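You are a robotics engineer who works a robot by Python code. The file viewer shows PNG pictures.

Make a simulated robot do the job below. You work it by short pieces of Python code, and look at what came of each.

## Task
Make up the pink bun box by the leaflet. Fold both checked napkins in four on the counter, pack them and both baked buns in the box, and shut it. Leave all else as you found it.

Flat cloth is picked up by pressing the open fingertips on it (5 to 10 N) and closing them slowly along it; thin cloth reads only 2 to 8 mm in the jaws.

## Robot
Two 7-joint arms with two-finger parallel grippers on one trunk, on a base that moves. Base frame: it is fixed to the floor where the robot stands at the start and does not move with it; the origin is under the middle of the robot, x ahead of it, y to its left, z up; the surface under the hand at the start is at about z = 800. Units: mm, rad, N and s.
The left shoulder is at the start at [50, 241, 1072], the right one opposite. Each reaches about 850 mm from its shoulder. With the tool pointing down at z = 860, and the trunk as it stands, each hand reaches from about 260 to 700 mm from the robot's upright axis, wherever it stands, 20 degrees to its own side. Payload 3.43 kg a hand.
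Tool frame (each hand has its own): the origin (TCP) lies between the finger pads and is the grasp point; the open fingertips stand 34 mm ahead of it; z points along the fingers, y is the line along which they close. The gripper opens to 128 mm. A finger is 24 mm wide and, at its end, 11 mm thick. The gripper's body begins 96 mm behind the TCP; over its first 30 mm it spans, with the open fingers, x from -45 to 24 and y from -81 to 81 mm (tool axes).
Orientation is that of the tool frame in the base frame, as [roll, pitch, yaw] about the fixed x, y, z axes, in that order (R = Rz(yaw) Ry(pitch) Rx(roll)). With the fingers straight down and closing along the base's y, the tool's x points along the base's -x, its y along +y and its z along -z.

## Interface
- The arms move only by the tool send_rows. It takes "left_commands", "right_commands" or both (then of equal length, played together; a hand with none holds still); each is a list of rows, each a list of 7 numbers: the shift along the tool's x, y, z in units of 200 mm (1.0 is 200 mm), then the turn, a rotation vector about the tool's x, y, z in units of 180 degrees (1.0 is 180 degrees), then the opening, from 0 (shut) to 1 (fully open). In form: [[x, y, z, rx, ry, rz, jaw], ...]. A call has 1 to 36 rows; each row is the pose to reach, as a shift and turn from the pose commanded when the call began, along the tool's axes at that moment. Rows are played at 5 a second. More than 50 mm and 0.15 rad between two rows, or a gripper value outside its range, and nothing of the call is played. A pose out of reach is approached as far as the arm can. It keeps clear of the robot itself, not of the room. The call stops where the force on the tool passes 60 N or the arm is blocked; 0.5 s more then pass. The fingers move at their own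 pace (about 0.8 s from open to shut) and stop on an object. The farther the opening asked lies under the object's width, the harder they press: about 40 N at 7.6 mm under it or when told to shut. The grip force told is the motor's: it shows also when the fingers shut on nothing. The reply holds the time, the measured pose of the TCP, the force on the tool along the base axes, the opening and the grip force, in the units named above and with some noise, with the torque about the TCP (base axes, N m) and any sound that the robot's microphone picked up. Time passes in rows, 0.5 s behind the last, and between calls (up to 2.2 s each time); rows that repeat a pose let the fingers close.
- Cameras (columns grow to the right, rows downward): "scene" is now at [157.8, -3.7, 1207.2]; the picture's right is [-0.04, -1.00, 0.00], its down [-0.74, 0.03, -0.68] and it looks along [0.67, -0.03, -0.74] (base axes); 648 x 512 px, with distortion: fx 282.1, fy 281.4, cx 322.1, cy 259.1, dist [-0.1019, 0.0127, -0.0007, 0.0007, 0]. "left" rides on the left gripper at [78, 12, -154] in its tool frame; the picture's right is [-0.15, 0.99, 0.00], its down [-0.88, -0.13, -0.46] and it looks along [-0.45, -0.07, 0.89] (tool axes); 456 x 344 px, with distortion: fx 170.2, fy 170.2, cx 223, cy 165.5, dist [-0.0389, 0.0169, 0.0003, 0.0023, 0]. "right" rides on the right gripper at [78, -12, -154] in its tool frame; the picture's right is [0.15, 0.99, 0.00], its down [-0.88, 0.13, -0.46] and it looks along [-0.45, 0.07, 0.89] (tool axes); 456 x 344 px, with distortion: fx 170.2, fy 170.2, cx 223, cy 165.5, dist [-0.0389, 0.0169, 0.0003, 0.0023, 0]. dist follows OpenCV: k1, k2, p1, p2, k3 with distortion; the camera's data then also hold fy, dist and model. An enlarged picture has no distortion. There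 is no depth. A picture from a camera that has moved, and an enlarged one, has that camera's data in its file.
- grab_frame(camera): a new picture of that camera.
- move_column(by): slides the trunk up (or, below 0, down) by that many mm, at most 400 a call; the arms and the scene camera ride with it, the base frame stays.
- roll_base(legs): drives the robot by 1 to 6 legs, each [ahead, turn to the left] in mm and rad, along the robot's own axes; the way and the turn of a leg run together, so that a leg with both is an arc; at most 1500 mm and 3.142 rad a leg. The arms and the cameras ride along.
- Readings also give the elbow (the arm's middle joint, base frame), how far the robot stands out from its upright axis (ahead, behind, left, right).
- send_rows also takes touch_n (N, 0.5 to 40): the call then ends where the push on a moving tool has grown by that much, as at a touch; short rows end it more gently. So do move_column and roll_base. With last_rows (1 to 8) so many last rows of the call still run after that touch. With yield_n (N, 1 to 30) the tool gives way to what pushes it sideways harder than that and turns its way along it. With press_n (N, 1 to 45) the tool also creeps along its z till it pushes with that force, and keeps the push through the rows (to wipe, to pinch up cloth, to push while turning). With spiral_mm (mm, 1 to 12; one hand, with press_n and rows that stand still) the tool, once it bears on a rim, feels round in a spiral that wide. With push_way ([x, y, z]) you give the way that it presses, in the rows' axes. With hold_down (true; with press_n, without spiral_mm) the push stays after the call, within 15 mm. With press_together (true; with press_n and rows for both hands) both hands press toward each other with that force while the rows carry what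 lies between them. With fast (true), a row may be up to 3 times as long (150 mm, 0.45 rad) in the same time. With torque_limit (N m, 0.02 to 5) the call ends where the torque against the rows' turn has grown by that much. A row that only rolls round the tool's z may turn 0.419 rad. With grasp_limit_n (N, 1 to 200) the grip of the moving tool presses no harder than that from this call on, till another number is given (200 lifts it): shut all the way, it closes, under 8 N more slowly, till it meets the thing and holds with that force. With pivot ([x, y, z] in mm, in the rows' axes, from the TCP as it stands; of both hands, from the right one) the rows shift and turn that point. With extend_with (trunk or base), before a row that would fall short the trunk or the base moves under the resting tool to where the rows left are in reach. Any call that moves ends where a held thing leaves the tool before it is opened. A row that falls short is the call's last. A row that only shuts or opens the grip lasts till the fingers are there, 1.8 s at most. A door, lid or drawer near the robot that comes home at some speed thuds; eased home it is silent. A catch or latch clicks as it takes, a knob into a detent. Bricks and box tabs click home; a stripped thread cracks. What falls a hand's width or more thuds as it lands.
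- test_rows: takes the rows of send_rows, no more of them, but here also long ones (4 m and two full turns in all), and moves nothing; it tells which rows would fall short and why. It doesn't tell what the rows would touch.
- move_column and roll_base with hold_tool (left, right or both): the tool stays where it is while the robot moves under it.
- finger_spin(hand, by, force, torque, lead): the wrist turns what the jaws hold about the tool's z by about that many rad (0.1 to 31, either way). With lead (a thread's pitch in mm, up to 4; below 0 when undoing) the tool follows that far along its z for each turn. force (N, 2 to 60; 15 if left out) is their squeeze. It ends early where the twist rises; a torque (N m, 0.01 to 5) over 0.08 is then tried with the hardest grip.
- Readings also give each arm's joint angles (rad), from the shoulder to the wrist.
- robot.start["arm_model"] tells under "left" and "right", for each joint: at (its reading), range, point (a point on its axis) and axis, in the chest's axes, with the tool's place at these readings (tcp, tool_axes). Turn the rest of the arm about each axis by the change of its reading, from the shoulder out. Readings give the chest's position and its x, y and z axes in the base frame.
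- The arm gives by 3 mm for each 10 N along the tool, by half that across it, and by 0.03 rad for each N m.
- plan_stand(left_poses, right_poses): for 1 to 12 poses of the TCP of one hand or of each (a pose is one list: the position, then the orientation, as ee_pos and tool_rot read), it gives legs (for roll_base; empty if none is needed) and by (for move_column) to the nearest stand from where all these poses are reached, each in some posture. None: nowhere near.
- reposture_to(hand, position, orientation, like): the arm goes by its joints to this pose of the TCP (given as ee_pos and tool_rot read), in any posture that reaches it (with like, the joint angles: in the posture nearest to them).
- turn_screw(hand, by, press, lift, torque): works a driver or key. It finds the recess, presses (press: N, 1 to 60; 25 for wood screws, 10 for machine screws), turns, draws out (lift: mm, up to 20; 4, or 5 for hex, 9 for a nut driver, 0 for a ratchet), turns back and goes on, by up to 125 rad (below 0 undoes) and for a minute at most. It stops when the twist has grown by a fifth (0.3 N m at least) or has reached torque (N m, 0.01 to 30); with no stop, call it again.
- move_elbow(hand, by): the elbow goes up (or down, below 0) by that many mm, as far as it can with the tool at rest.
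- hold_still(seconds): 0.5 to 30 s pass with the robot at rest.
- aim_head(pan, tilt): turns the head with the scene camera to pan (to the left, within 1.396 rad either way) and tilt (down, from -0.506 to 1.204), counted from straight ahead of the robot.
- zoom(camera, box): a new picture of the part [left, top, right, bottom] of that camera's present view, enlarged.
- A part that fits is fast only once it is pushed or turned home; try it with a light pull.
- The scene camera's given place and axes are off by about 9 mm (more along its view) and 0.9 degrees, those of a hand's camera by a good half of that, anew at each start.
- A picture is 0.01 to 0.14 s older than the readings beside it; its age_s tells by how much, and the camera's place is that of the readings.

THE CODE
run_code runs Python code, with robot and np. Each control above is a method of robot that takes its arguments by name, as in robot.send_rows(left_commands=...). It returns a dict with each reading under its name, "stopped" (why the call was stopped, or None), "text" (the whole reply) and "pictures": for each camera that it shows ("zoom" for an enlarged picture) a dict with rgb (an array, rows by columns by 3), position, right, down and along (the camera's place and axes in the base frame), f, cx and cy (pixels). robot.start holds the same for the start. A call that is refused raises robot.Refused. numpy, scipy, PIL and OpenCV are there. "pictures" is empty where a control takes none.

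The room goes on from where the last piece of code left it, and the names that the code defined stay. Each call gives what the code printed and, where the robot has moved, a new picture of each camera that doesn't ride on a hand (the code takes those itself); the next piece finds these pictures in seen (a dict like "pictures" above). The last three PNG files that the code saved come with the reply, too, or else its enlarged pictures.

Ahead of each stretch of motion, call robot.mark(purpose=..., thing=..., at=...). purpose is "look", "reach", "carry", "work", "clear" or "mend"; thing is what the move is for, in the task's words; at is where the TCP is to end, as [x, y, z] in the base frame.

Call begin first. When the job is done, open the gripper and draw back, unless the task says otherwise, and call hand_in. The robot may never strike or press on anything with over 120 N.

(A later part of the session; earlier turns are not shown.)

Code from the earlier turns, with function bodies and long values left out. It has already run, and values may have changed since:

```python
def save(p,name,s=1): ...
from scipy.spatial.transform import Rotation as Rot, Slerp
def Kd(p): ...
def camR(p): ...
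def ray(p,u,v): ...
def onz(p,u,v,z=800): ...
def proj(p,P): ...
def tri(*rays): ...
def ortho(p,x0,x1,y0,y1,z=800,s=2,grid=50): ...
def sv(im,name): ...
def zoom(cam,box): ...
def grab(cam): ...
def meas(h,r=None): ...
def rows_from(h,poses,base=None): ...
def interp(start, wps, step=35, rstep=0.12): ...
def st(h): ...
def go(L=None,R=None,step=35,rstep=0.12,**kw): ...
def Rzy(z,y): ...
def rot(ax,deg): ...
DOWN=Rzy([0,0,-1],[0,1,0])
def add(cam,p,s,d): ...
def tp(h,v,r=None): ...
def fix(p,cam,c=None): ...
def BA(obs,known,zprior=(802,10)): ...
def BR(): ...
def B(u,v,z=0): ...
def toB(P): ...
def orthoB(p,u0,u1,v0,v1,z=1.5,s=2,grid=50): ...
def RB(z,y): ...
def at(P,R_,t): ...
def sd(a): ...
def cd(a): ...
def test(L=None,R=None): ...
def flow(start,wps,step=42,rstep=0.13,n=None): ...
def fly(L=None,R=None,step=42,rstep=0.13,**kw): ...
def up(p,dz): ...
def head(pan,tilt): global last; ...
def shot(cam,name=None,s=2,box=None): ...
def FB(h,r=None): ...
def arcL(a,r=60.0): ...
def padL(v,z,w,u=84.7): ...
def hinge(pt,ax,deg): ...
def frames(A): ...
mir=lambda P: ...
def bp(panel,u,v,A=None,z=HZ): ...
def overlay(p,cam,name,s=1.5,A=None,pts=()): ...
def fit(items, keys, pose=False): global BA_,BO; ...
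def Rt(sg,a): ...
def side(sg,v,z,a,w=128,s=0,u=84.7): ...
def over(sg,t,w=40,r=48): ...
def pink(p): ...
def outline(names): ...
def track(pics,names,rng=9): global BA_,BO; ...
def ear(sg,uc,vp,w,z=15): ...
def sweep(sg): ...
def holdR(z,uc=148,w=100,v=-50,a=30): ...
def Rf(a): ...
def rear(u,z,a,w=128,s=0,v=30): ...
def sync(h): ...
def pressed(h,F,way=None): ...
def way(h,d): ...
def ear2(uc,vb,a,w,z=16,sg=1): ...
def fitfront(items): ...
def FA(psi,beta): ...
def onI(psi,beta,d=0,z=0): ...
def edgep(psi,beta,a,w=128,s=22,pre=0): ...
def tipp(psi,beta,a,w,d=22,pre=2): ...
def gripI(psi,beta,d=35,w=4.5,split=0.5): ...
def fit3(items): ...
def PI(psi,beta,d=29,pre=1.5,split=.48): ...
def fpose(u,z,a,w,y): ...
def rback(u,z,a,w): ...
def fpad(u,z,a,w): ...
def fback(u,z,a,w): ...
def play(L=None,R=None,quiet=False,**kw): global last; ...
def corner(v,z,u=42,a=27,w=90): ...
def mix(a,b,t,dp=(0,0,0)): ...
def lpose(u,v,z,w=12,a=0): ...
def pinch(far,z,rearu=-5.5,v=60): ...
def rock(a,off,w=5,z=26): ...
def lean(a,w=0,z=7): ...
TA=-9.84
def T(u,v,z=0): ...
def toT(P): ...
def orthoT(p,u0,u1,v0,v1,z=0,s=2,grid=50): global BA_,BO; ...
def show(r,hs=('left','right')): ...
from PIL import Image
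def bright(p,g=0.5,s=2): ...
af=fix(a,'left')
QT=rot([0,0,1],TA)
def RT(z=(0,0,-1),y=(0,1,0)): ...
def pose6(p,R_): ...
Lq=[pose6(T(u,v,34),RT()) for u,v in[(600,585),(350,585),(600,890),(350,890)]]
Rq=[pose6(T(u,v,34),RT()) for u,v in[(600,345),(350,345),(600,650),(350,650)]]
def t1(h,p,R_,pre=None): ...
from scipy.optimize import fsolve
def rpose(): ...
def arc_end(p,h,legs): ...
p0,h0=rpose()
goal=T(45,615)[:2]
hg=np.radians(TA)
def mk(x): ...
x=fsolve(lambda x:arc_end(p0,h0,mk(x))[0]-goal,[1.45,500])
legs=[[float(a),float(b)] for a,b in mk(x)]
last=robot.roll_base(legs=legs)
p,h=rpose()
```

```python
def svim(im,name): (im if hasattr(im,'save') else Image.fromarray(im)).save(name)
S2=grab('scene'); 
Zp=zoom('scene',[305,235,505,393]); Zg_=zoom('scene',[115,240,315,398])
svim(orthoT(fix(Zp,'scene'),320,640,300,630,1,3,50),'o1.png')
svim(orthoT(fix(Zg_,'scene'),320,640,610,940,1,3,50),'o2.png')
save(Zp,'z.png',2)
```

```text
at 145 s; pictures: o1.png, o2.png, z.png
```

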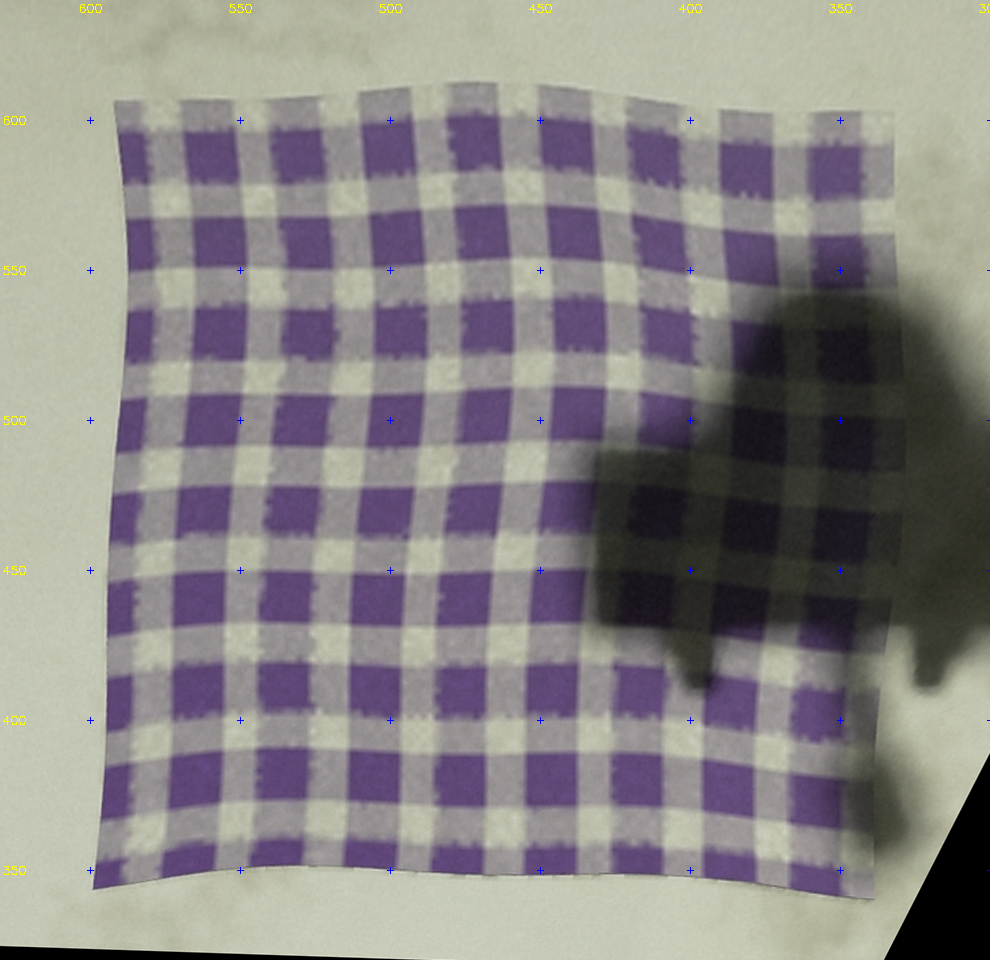

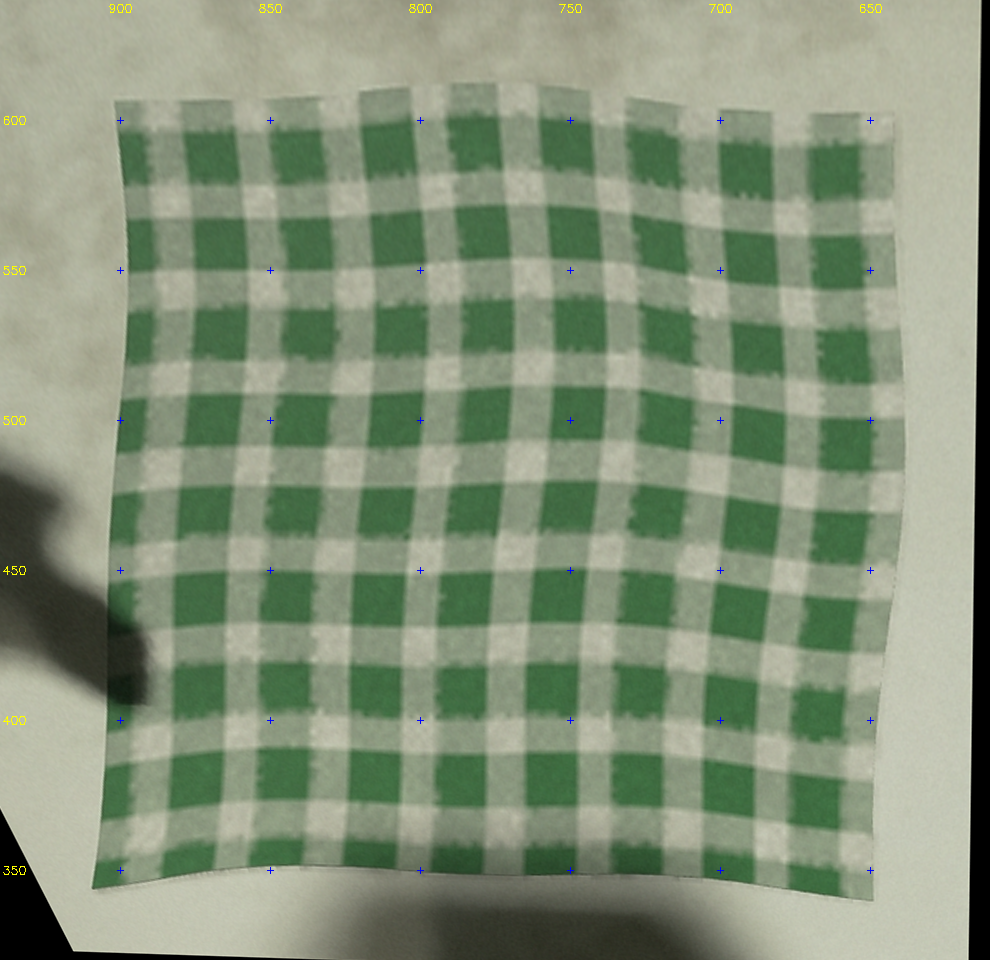

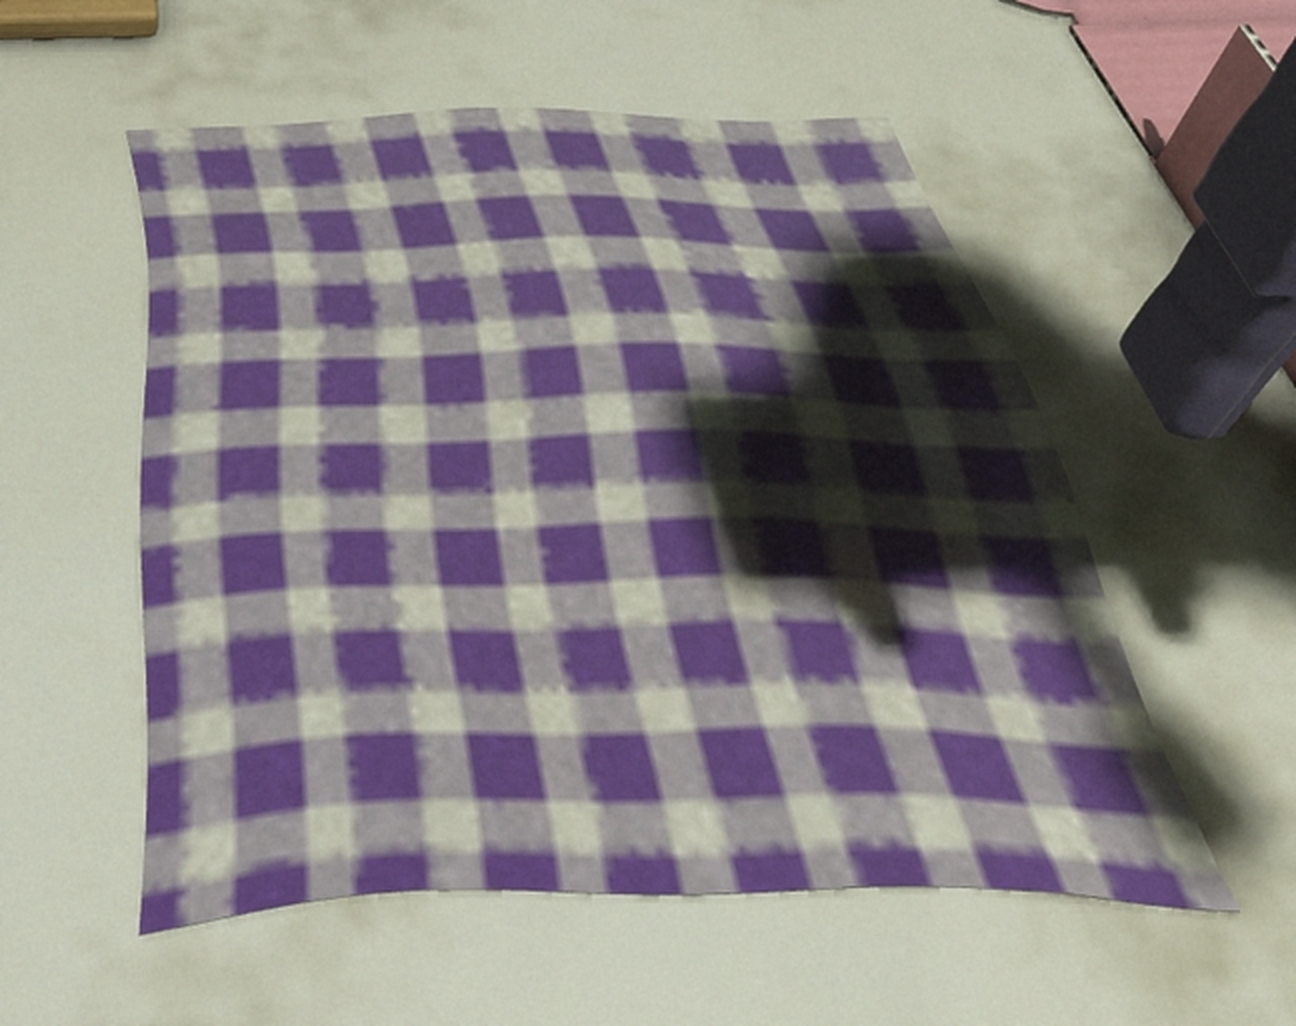

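```python
Zb2=zoom('scene',[185,165,345,291]); Zsh1=zoom('scene',[170,20,290,115]); Zsh2=zoom('scene',[400,20,520,115])
def NP(u,v,tip): return T(u,v,tip+34)
R0_=RT()
Lw=[(NP(520,640,90),R0_,50),(NP(601,558,10),R0_,50)]
Rw=[(NP(520,362,90),R0_,50),(NP(597.5,366,10),R0_,50)]
a=flow(st('left'),Lw); b=flow(st('right'),Rw,n=len(a))
r=test(a,b)
if 'every row' in r['text']:
    robot.mark(purpose='reach',thing='purple checked napkin, far corners',at=NP(601,558,10).tolist())
    play(a,b)
    Lq_=grab('left'); Rq_=grab('right')
    save(Lq_,'l1.png',2); save(Rq_,'r1.png',2)
    o1=orthoT(fix(Lq_,'left'),540,650,500,620,1,4,10); o2=orthoT(fix(Rq_,'right'),540,650,305,425,1,4,10)
    svim(np.hstack([np.array(o1),np.array(o2)]),'o1.png')
```

```text
every row is in reach
t 147.6 stopped: None
  left [687.1 447.  844.4] [179.9   0.2 170.3] F [-0.8, 0.9, 1.7] T [-0.41, -0.1, 0.15] w 49.5 g 0.0 q [1.71, -0.26, -1.94, 0.63, -1.17, 1.45, -2.32] el [508.0, 687.0, 1108.0]
  right [650.9 258.1 843.4] [179.8   0.  170.2] F [-0.3, -0.1, 1.2] T [-0.05, -0.09, -0.05] w 51.0 g 0.1 q [1.63, 0.69, -1.64, 1.35, -1.52, 1.54, -2.48] el [377.0, 132.0, 1087.0]
  > left joints allow a turn about the tool's z of: [0.698, -3.665]
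  > right joints allow a turn about the tool's z of: [5.411, -0.524]
at 148 s; pictures: scene, l1.png, r1.png, o1.png
```

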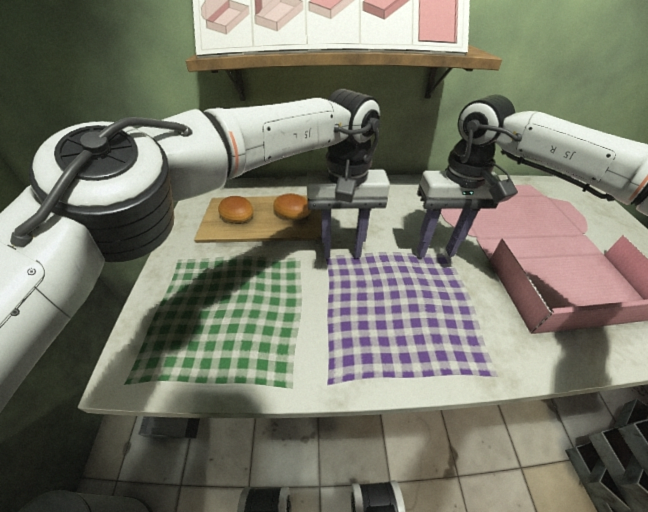

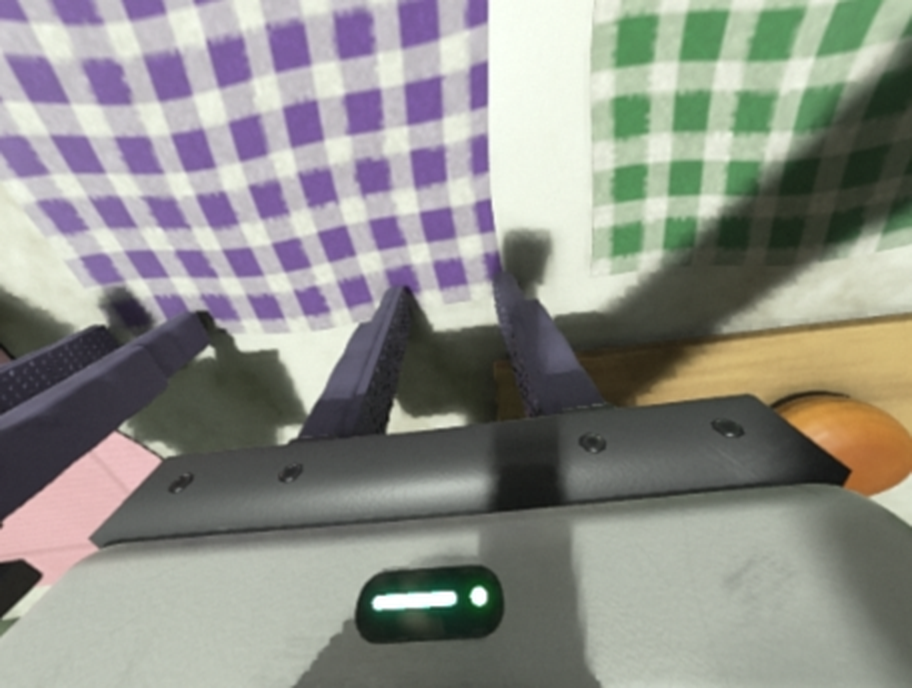

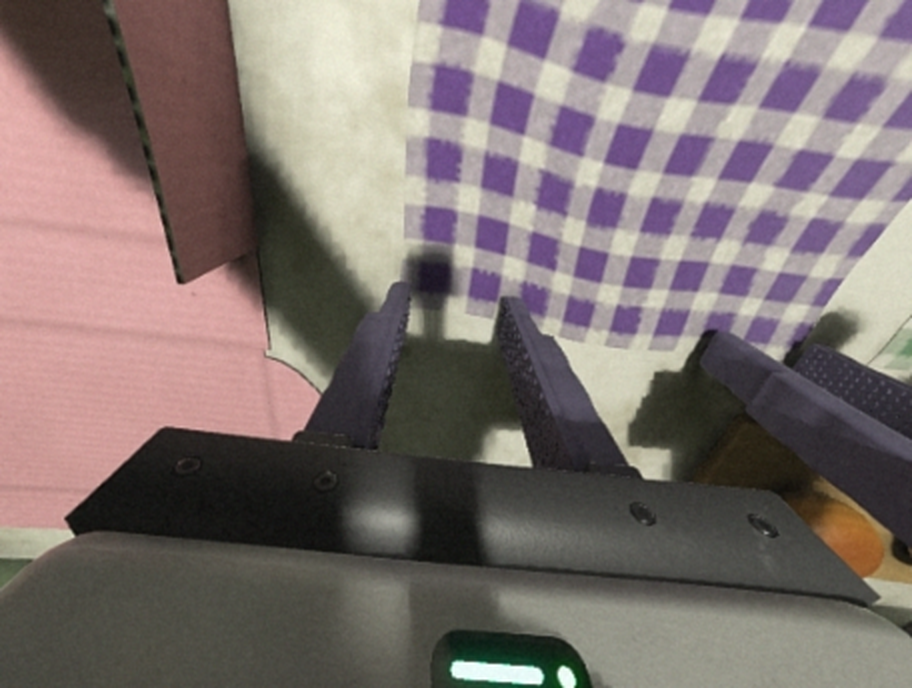

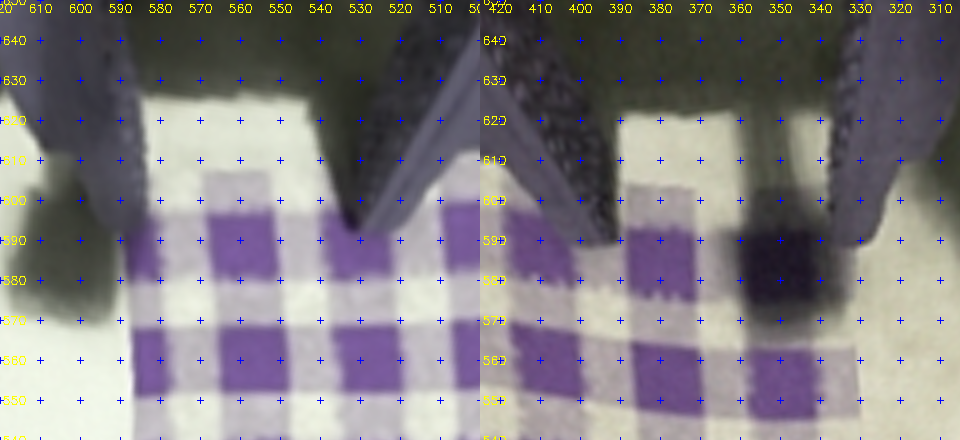

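```python
def tiltT(a,b=0):  # a>0: fingers point away from the robot ; b>0: fingers point to the left
    return QT@rot([1,0,0],b)@rot([0,1,0],-a)@DOWN
print(np.round(QT.T@tiltT(15)[:,2],2),np.round(QT.T@tiltT(0,15)[:,2],2))
def TIP(u,v,z,R_): return T(u,v,z)-34*R_[:,2]
for d in (176,170,164,158):
    r=robot.test_rows(left_commands=rows_from('left',[(NP(601,462+d/2,2),R0_,10)]),right_commands=rows_from('right',[(NP(597.5,462-d/2,2),R0_,10)])); print(d,r['text'][:160])
def arc1(ul,ur,vl,vr,el,er,dv,tilt=15,N=12,H=108,zend=9):
    L=[];R=[]
    for i in range(1,N+1):
        s=i/N; s=0.5*s+0.5*(0.5-0.5*np.cos(np.pi*s)); th=np.pi*s
        c=0.5-0.5*np.cos(th); c=0.6*c+0.4*s
        z=H*np.sin(th)+zend*s
        R_=tiltT(tilt*s)
        L.append((TIP(ul+(el-ul)*c,vl+dv*c,z,R_),R_,0)); R.append((TIP(ur+(er-ur)*c,vr+dv*c,z,R_),R_,0))
    return L,R
for tl in (10,15,22):
    a,b=arc1(601,597.5,547,377,360,356,7,tl)
    r=robot.test_rows(left_commands=rows_from('left',a),right_commands=rows_from('right',b)); print(tl,r['text'][:400])
print([np.round(toT(p+34*R_[:,2])).tolist() for p,R_,w in a])
```

```text
[ 0.3 -0.  -1. ] [ 0.   0.3 -1. ]
176 every row is in reach
170 every row is in reach
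164 every row is in reach
158 left hand would fall short: row 1 (row 1: the arm would meet the robot's body; short by 7.0 mm and 0.0 rad; no clear posture reaches the last pose from here; it
10 right hand would fall short: row 11, 12 (row 11: joint 4 at its end (1 is at the shoulder); short by 5.0 mm and 0.0 rad; the last pose is in reach with the trunk moved by -100.0 mm; with extend_with the robot looks for a place from which the rows are in reach)
15 right hand would fall short: row 10, 11, 12 (row 10: joint 4 at its end (1 is at the shoulder); short by 10.0 mm and 0.017 rad; the last pose is in reach with the trunk moved by -150.0 mm; with extend_with the robot looks for a place from which the rows are in reach)
22 right hand would fall short: row 9, 10, 11, 12 (row 9: joint 4 at its end (1 is at the shoulder); short by 8.0 mm and 0.017 rad; the last pose is in reach with the trunk moved by 150.0 mm; with extend_with the robot looks for a place from which the rows are in reach)
[[595.0, 547.0, 17.0], [585.0, 547.0, 40.0], [568.0, 548.0, 65.0], [545.0, 549.0, 88.0], [514.0, 550.0, 106.0], [481.0, 551.0, 113.0], [447.0, 551.0, 107.0], [416.0, 552.0, 92.0], [393.0, 553.0, 70.0], [376.0, 554.0, 47.0], [366.0, 554.0, 26.0], [360.0, 554.0, 9.0]]
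at 148 s; pictures: scene
```

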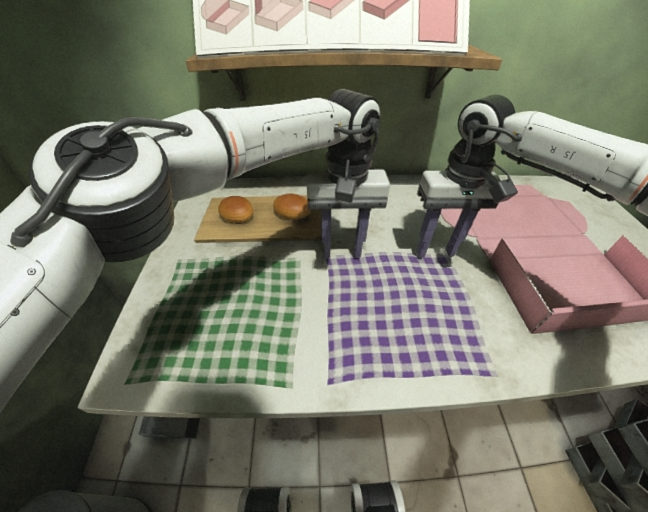

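```python
def pinch_rows(u,v0,v1,w0=50,R_=None,z0=10,zc=2,nc=9,du=0):
    R_=R0_ if R_ is None else R_
    rows=[(NP(u,v0,(z0+zc)/2),R_,w0),(NP(u,v0,zc),R_,w0)]+[(NP(u,v0,zc),R_,w0)]*4
    for i in range(1,nc+1):
        s=i/nc; rows.append((NP(u+du*s,v0+(v1-v0)*s,zc),R_,w0*(1-s)))
    return rows+[rows[-1]]*2
robot.mark(purpose='work',thing='purple checked napkin: pinch up its far corners',at=NP(601,548,1).tolist())
r=play(pinch_rows(601,561,548),pinch_rows(597.5,363,376),press_n=7)
Lq_=shot('left','l1.png',2,[150,70,300,183]); Rq_=shot('right','r1.png',2,[150,70,300,183]); Zq=shot('scene','z.png',2,[305,205,505,363])
```

```text
t 151.3 stopped: None
  left [685.6 438.3 835.4] [179.8   0.2 170.3] F [-0.5, 3.3, 6.1] T [-0.39, 0.17, -0.03] w 1.8 g 40.0 q [1.68, -0.3, -1.94, 0.55, -1.18, 1.45, -2.34] el [502.0, 674.0, 1098.0]
  right [652.6 267.6 835.3] [-180.     0.   170.4] F [-0.2, -1.7, 6.2] T [0.08, -0.02, -0.01] w 1.8 g 40.4 q [1.61, 0.67, -1.65, 1.34, -1.53, 1.53, -2.46] el [382.0, 137.0, 1082.0]
  > left joints allow a turn about the tool's z of: [0.698, -0.873]
  > right joints allow a turn about the tool's z of: [5.411, -0.524]
  >> left_mean force: [-0.4, 3.18, 5.62]
  >> right_mean force: [0.05, -2.32, 7.84]
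at 151 s; pictures: scene, l1.png, r1.png, z.png
```

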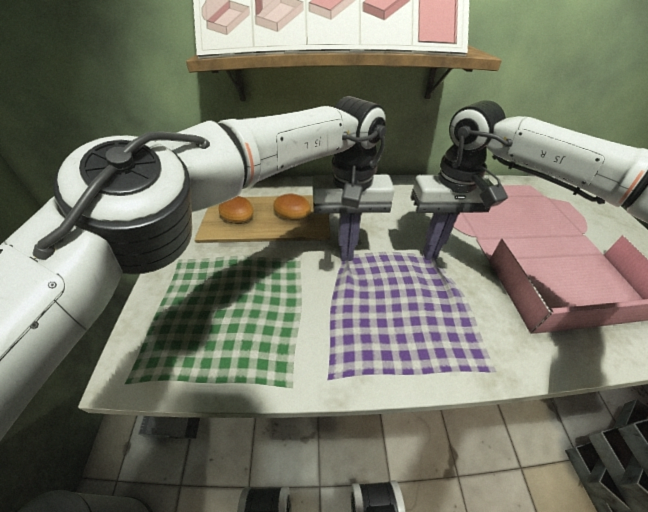

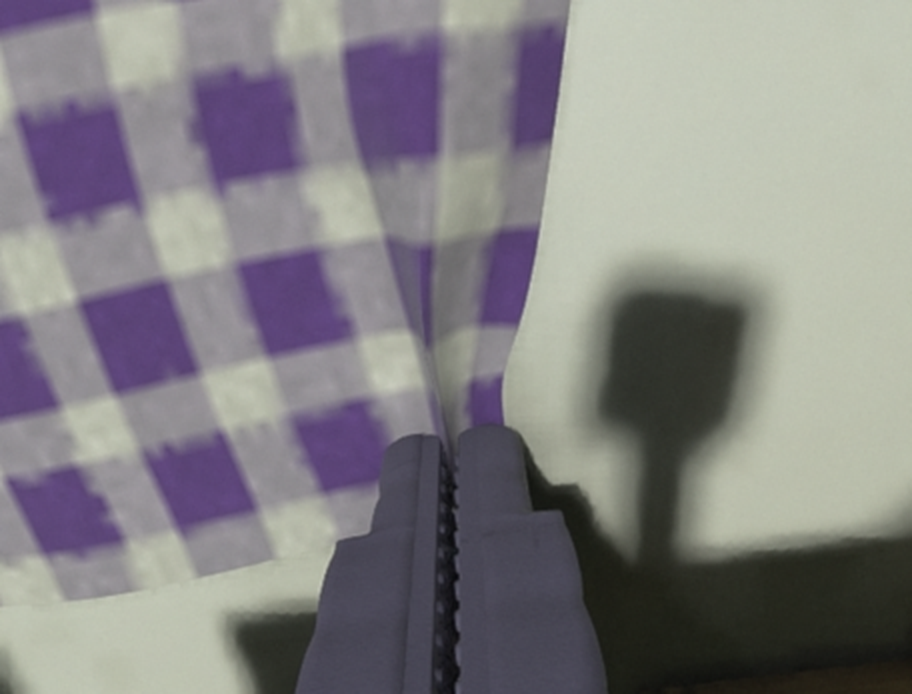

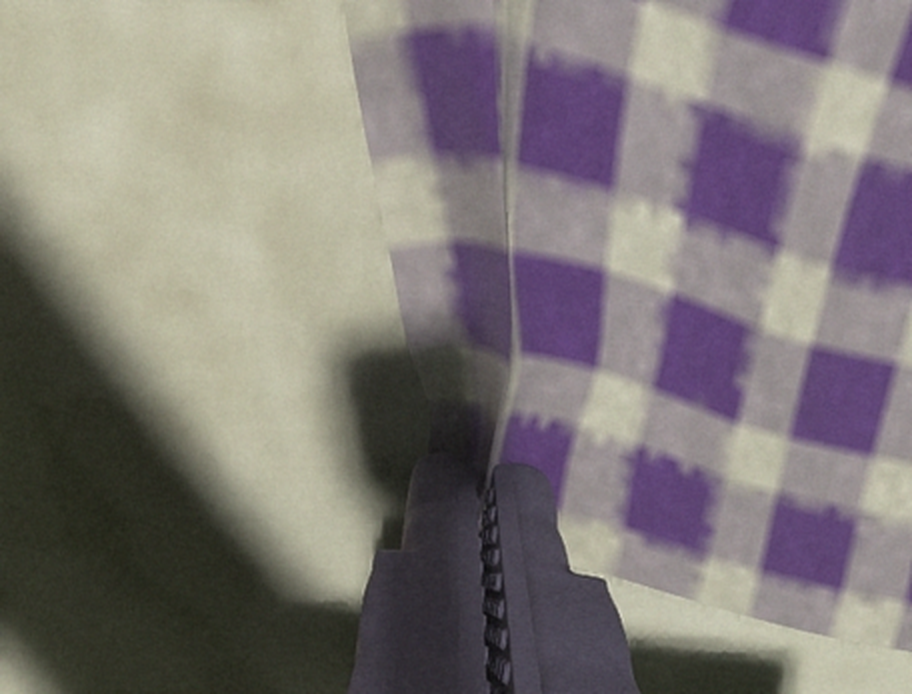

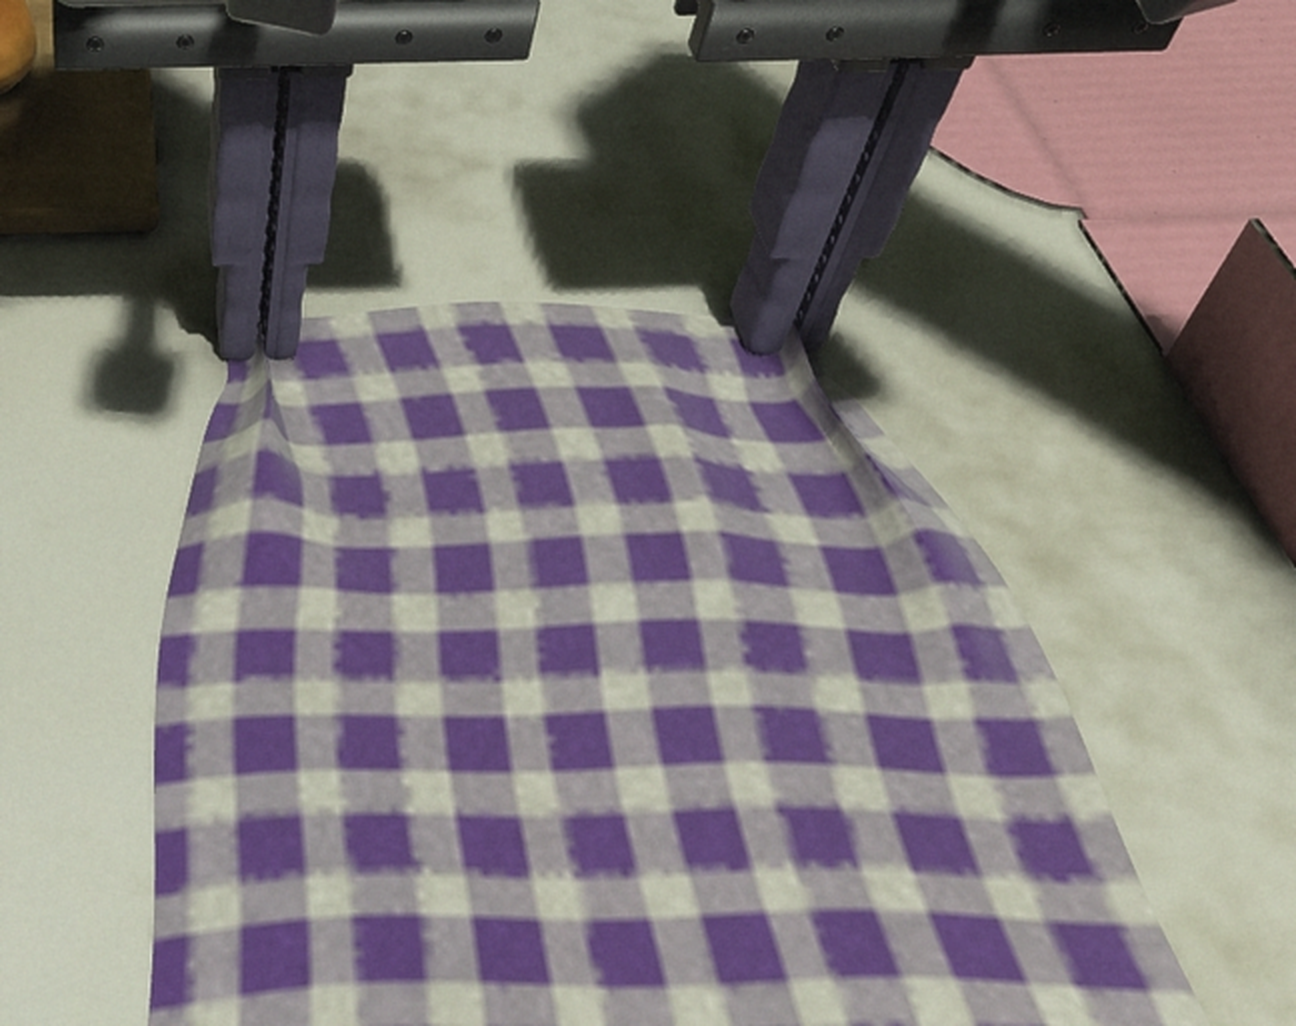

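```python
Zp=zoom('scene',[305,235,505,393])
svim(orthoT(fix(Zp,'scene'),320,640,300,630,1,3,50),'o1.png')
for h in('left','right'): print(toT(meas(h)[0]))
```

```text
[600.6 549.   35.4]
[597.3 375.2  35.3]
at 151 s; pictures: o1.png
```

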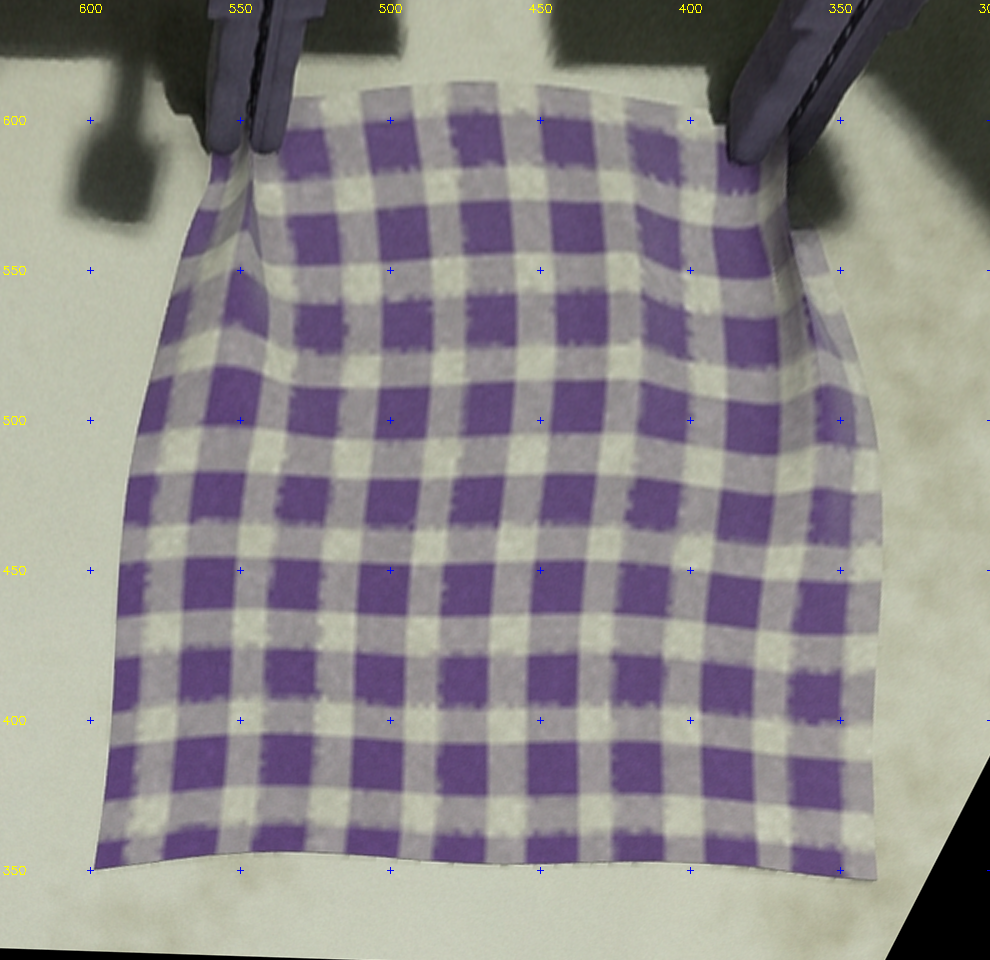

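```python
pressed('left',6); pressed('right',7)
a,b=arc1(601,597.5,547,377,368,363,6,tilt=5,N=13,H=104,zend=14)
r=test(a,b)
robot.mark(purpose='work',thing='purple checked napkin: first fold',at=a[-1][0].tolist())
r=play(a,b)
Zp=zoom('scene',[305,255,505,413]); save(Zp,'z.png',2)
Lq_=shot('left','l1.png',2); Rq_=shot('right','r1.png',2)
```

```text
every row is in reach
t 154.3 stopped: None
  left [454.2 481.6 846.9] [-179.8    4.8  170. ] F [1.6, 0.8, -0.2] T [-0.21, 0.42, 0.12] w 1.8 g 40.2 q [2.04, -0.05, -1.92, 1.86, -1.27, 1.12, -1.38] el [503.0, 751.0, 1208.0]
  right [419.9 317.5 846.8] [179.8   5.  170. ] F [1.2, 0.4, 1.5] T [-0.08, 0.26, 0.1] w 1.8 g 40.0 q [1.65, 1.16, -1.62, 2.45, -1.62, 1.53, -1.83] el [254.0, 57.0, 1085.0]
  > left joints allow a turn about the tool's z of: [1.571, -2.618]
  > right joints allow a turn about the tool's z of: [4.712, -1.047]
at 154 s; pictures: scene, z.png, l1.png, r1.png
```

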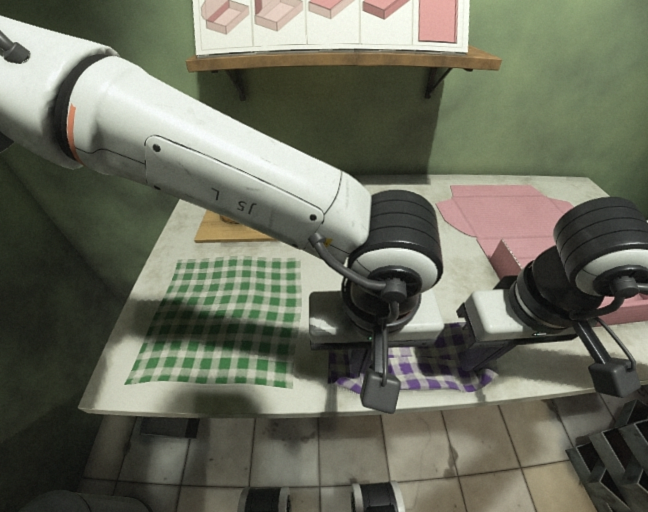

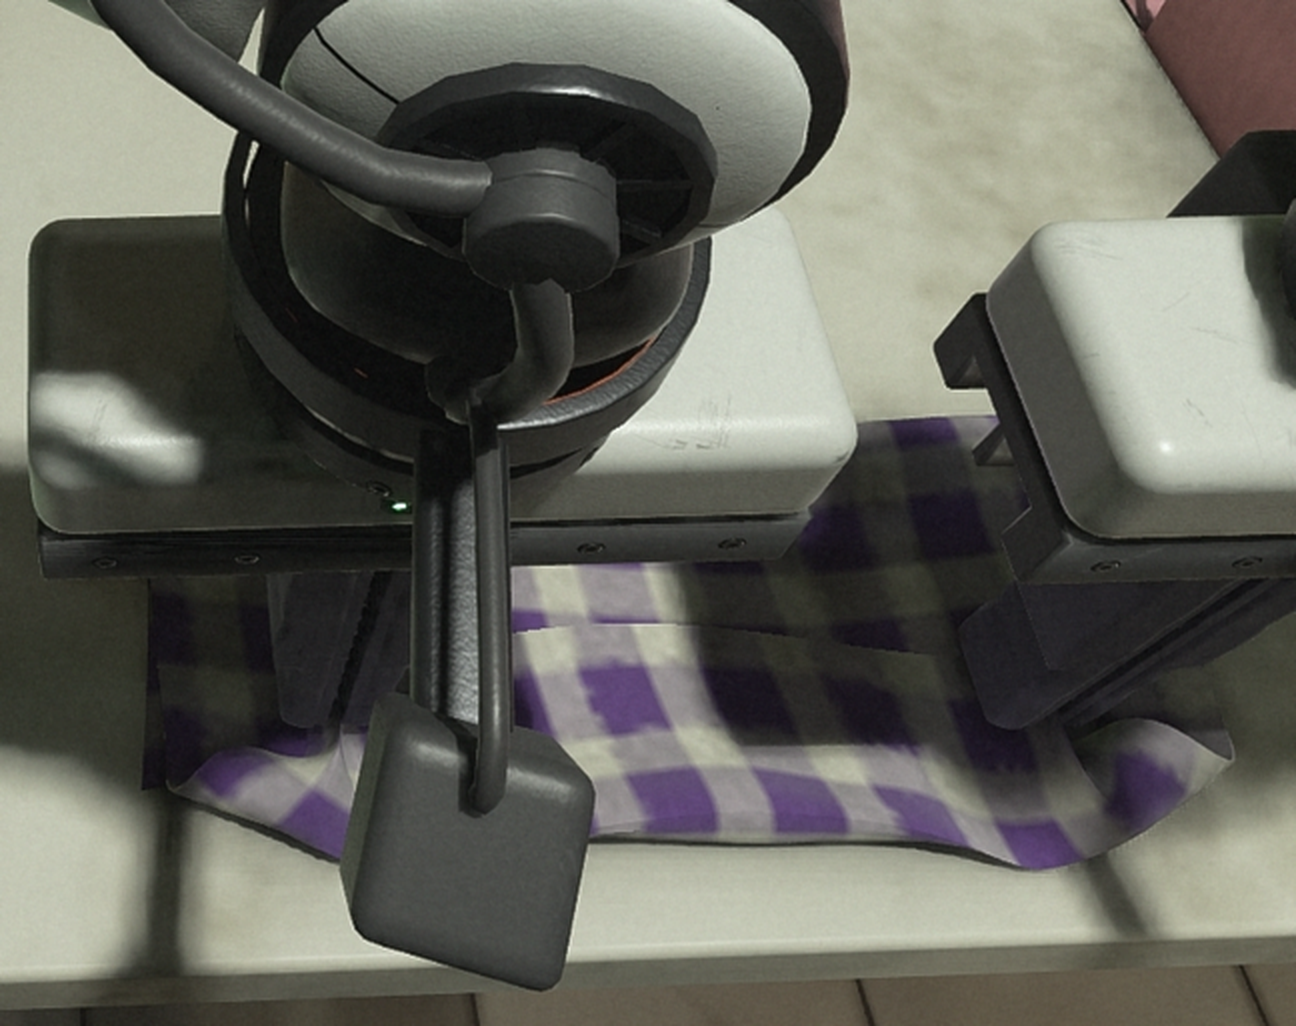

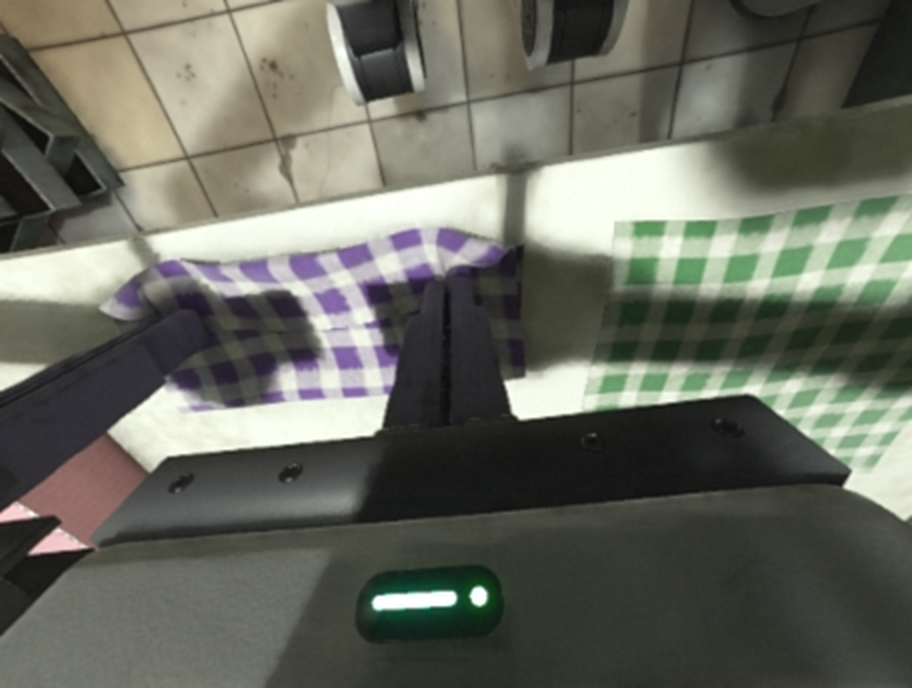

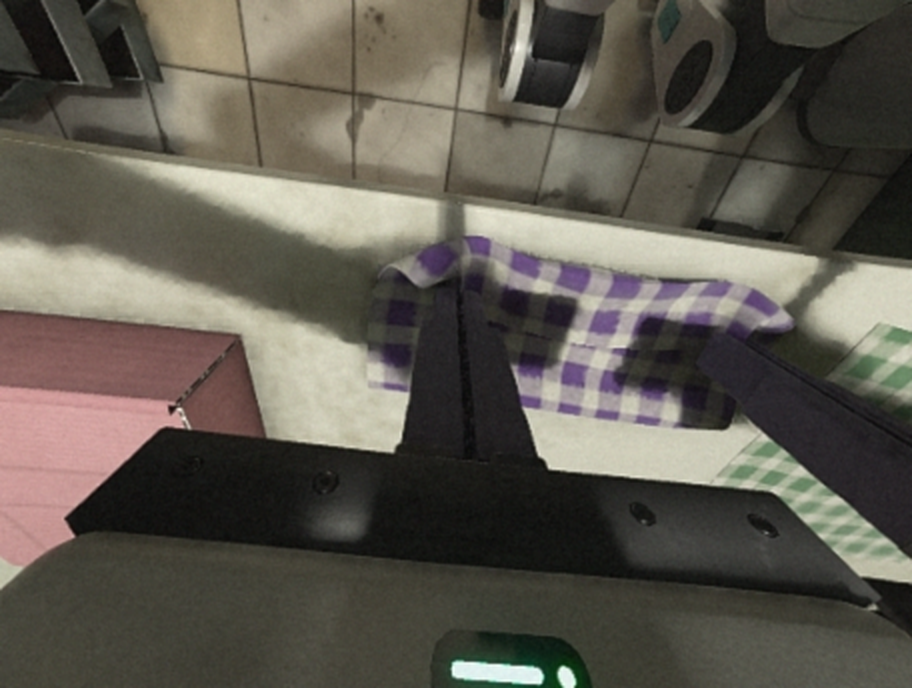

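```python
a=zoom('left',[30,85,290,235]); b=zoom('right',[160,90,420,240])
bright(a,0.7).save('l1.png'); bright(b,0.7).save('r1.png')
o1=orthoT(fix(a,'left'),300,500,310,620,6,3,20); o2=orthoT(fix(b,'right'),300,500,310,620,6,3,20)
svim((np.vstack([np.array(o1),np.array(o2)])/255.)**0.7*255//1 .__abs__() if False else ((np.vstack([np.array(o1),np.array(o2)])/255.)**0.7*255).astype('uint8'),'o1.png')
```

```text
at 154 s; pictures: l1.png, r1.png, o1.png
```

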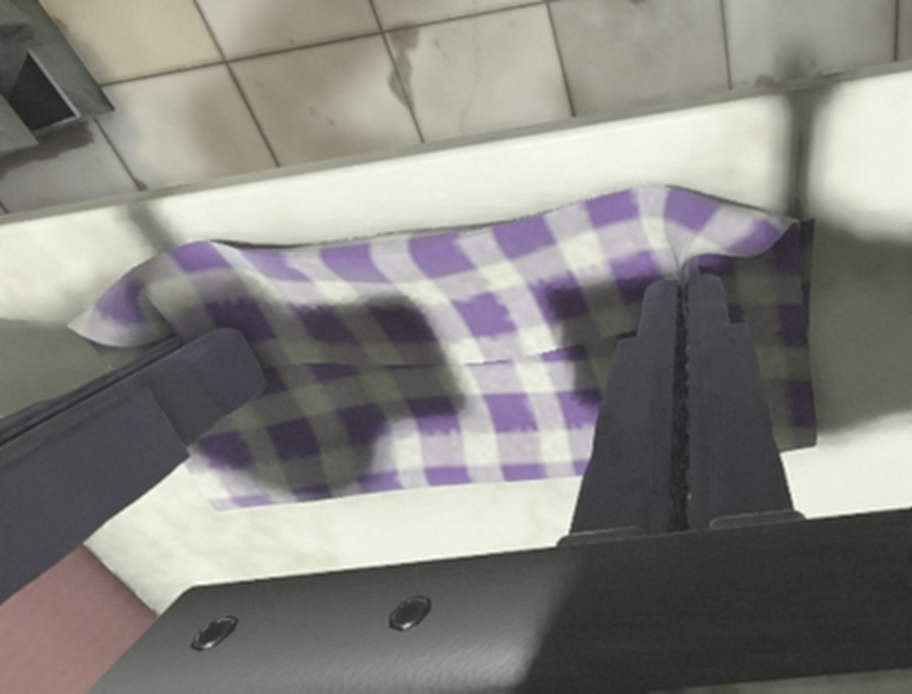

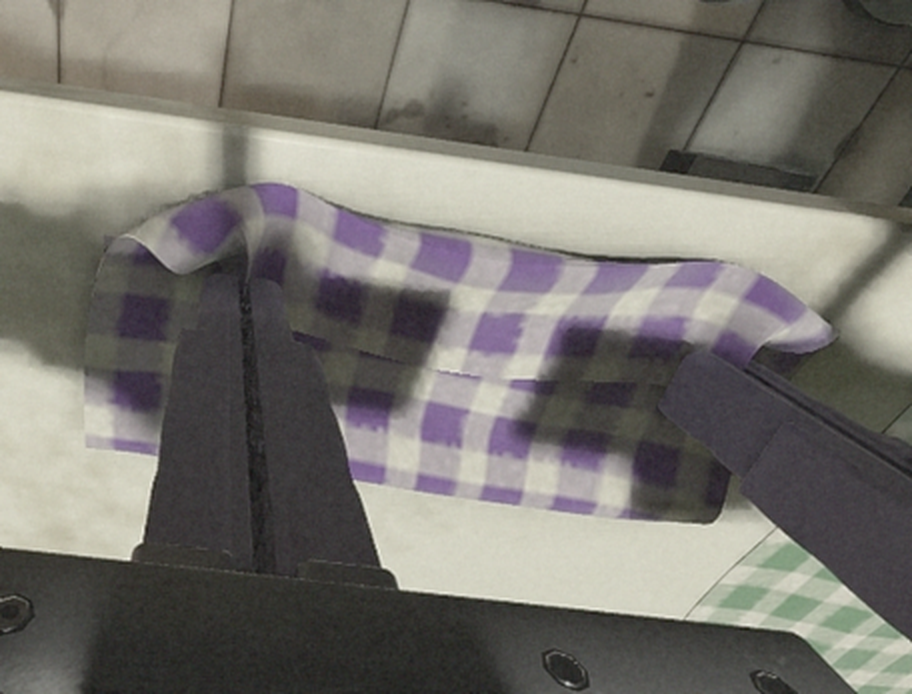

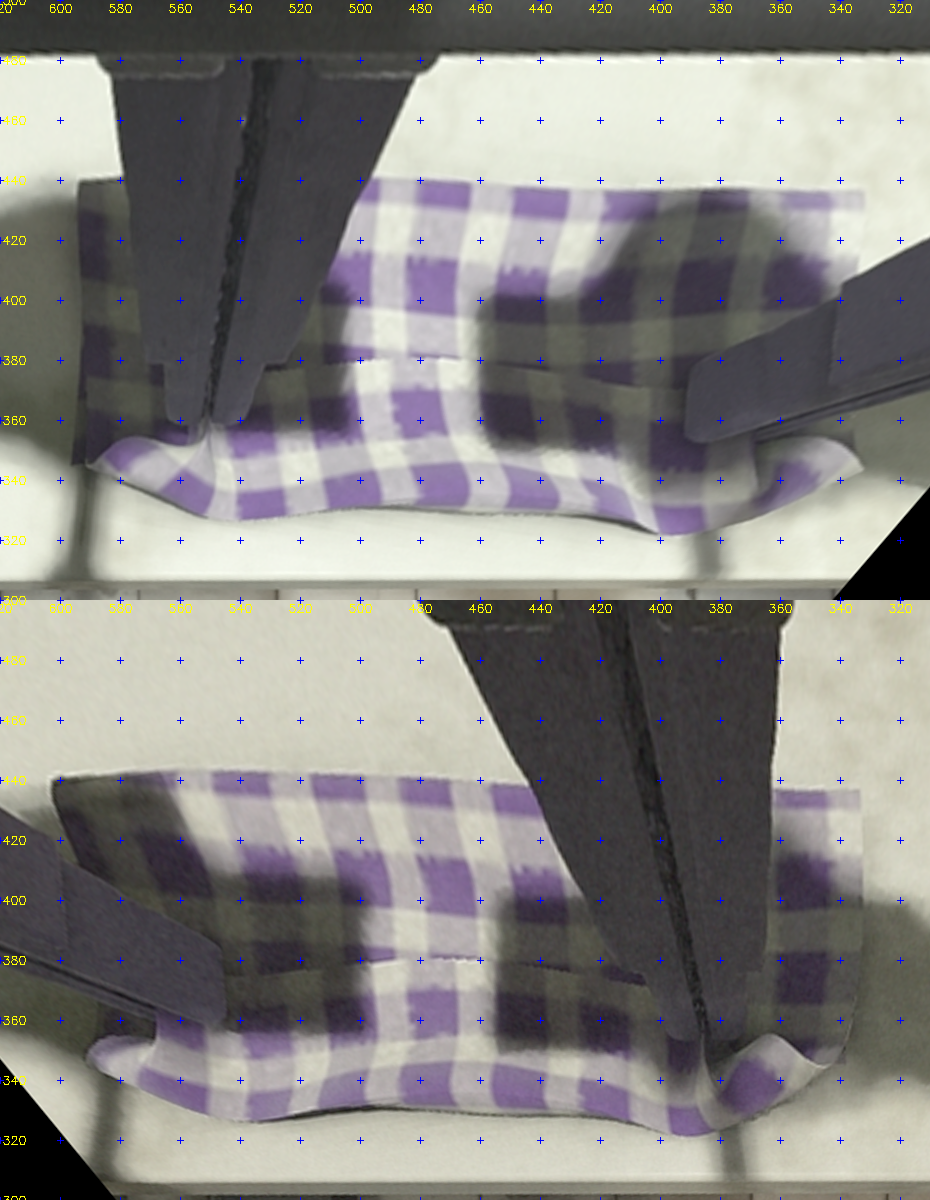

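```python
def two(path,vl,vr,dl=2.5,w=0):
    L=[];R=[]
    for q in path:
        u,z,tl=q[:3]; ww=q[3] if len(q)>3 else w; dv=q[4] if len(q)>4 else 0
        R_=tiltT(tl); L.append((TIP(u+dl,vl+dv,z,R_),R_,ww)); R.append((TIP(u-dl,vr-dv,z,R_),R_,ww))
    return L,R
Lw,Rw=two([(380,55,6),(408,76,14),(424,58,21),(423,26,24)],553,384)
a=flow(st('left'),Lw,22); b=flow(st('right'),Rw,22,n=len(a))
r=test(a,b)
if 'every row' in r['text']:
    robot.mark(purpose='mend',thing='purple checked napkin: first fold',at=a[-1][0].tolist())
    r=play(a,b)
    a=zoom('left',[30,65,290,235]); b=zoom('right',[160,70,420,240])
    bright(a,0.7).save('l1.png'); bright(b,0.7).save('r1.png')
    o1=orthoT(fix(a,'left'),320,520,310,620,6,3,20); o2=orthoT(fix(b,'right'),320,520,310,620,6,3,20)
    svim(((np.vstack([np.array(o1),np.array(o2)])/255.)**0.7*255).astype('uint8'),'o1.png')
```

```text
right hand would fall short: row 6, 7 (row 6: joint 4 at its end (1 is at the shoulder); short by 11.0 mm and 0.017 rad; the last pose is in reach with the trunk moved by -100.0 mm; with extend_with the robot looks for a place from which the rows are in reach)
at 154 s; pictures: scene
```

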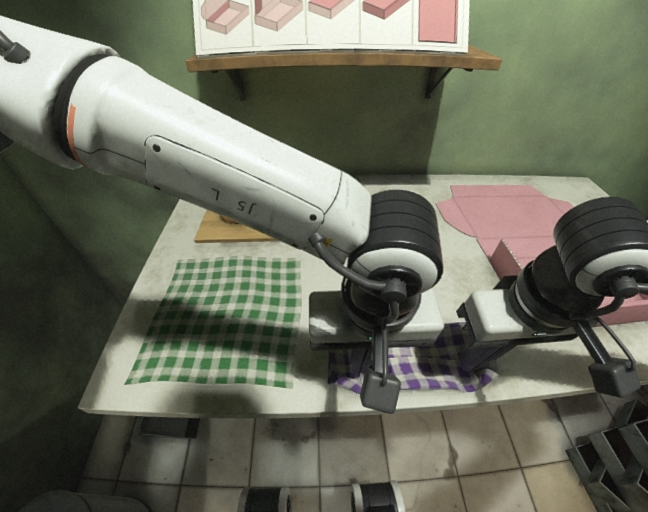

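```python
Lw,Rw=two([(382,55,6),(410,76,12),(427,58,16),(427,24,17)],553,384)
a=flow(st('left'),Lw,20); b=flow(st('right'),Rw,20,n=len(a))
r=test(a,b)
def lookLR(u0=320,u1=520,v0=310,v1=620,z=6):
    a=zoom('left',[30,55,290,235]); b=zoom('right',[160,60,420,240])
    bright(a,0.7).save('l1.png'); bright(b,0.7).save('r1.png')
    o1=orthoT(fix(a,'left'),u0,u1,v0,v1,z,3,20); o2=orthoT(fix(b,'right'),u0,u1,v0,v1,z,3,20)
    svim(((np.vstack([np.array(o1),np.array(o2)])/255.)**0.7*255).astype('uint8'),'o1.png')
if 'every row' in r['text']:
    robot.mark(purpose='mend',thing='purple checked napkin: first fold',at=a[-1][0].tolist())
    r=play(a,b); lookLR()
```

```text
every row is in reach
t 156.4 stopped: None
  left [508.3 472.5 855.7] [-179.8   16.8  170. ] F [0.4, 2.2, 1.2] T [-0.31, 0.13, 0.03] w 1.8 g 40.1 q [2.11, -0.08, -1.98, 1.84, -1.43, 1.09, -1.32] el [492.0, 745.0, 1224.0]
  right [473.7 309.  855.7] [-179.9   17.2  170. ] F [0.8, 0.1, 0.8] T [-0.1, 0.14, 0.0] w 1.8 g 40.0 q [1.67, 1.14, -1.64, 2.43, -1.82, 1.48, -1.82] el [259.0, 59.0, 1087.0]
  > left joints allow a turn about the tool's z of: [1.571, -3.491]
  > right joints allow a turn about the tool's z of: [4.887, -1.222]
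at 156 s; pictures: scene, l1.png, r1.png, o1.png
```

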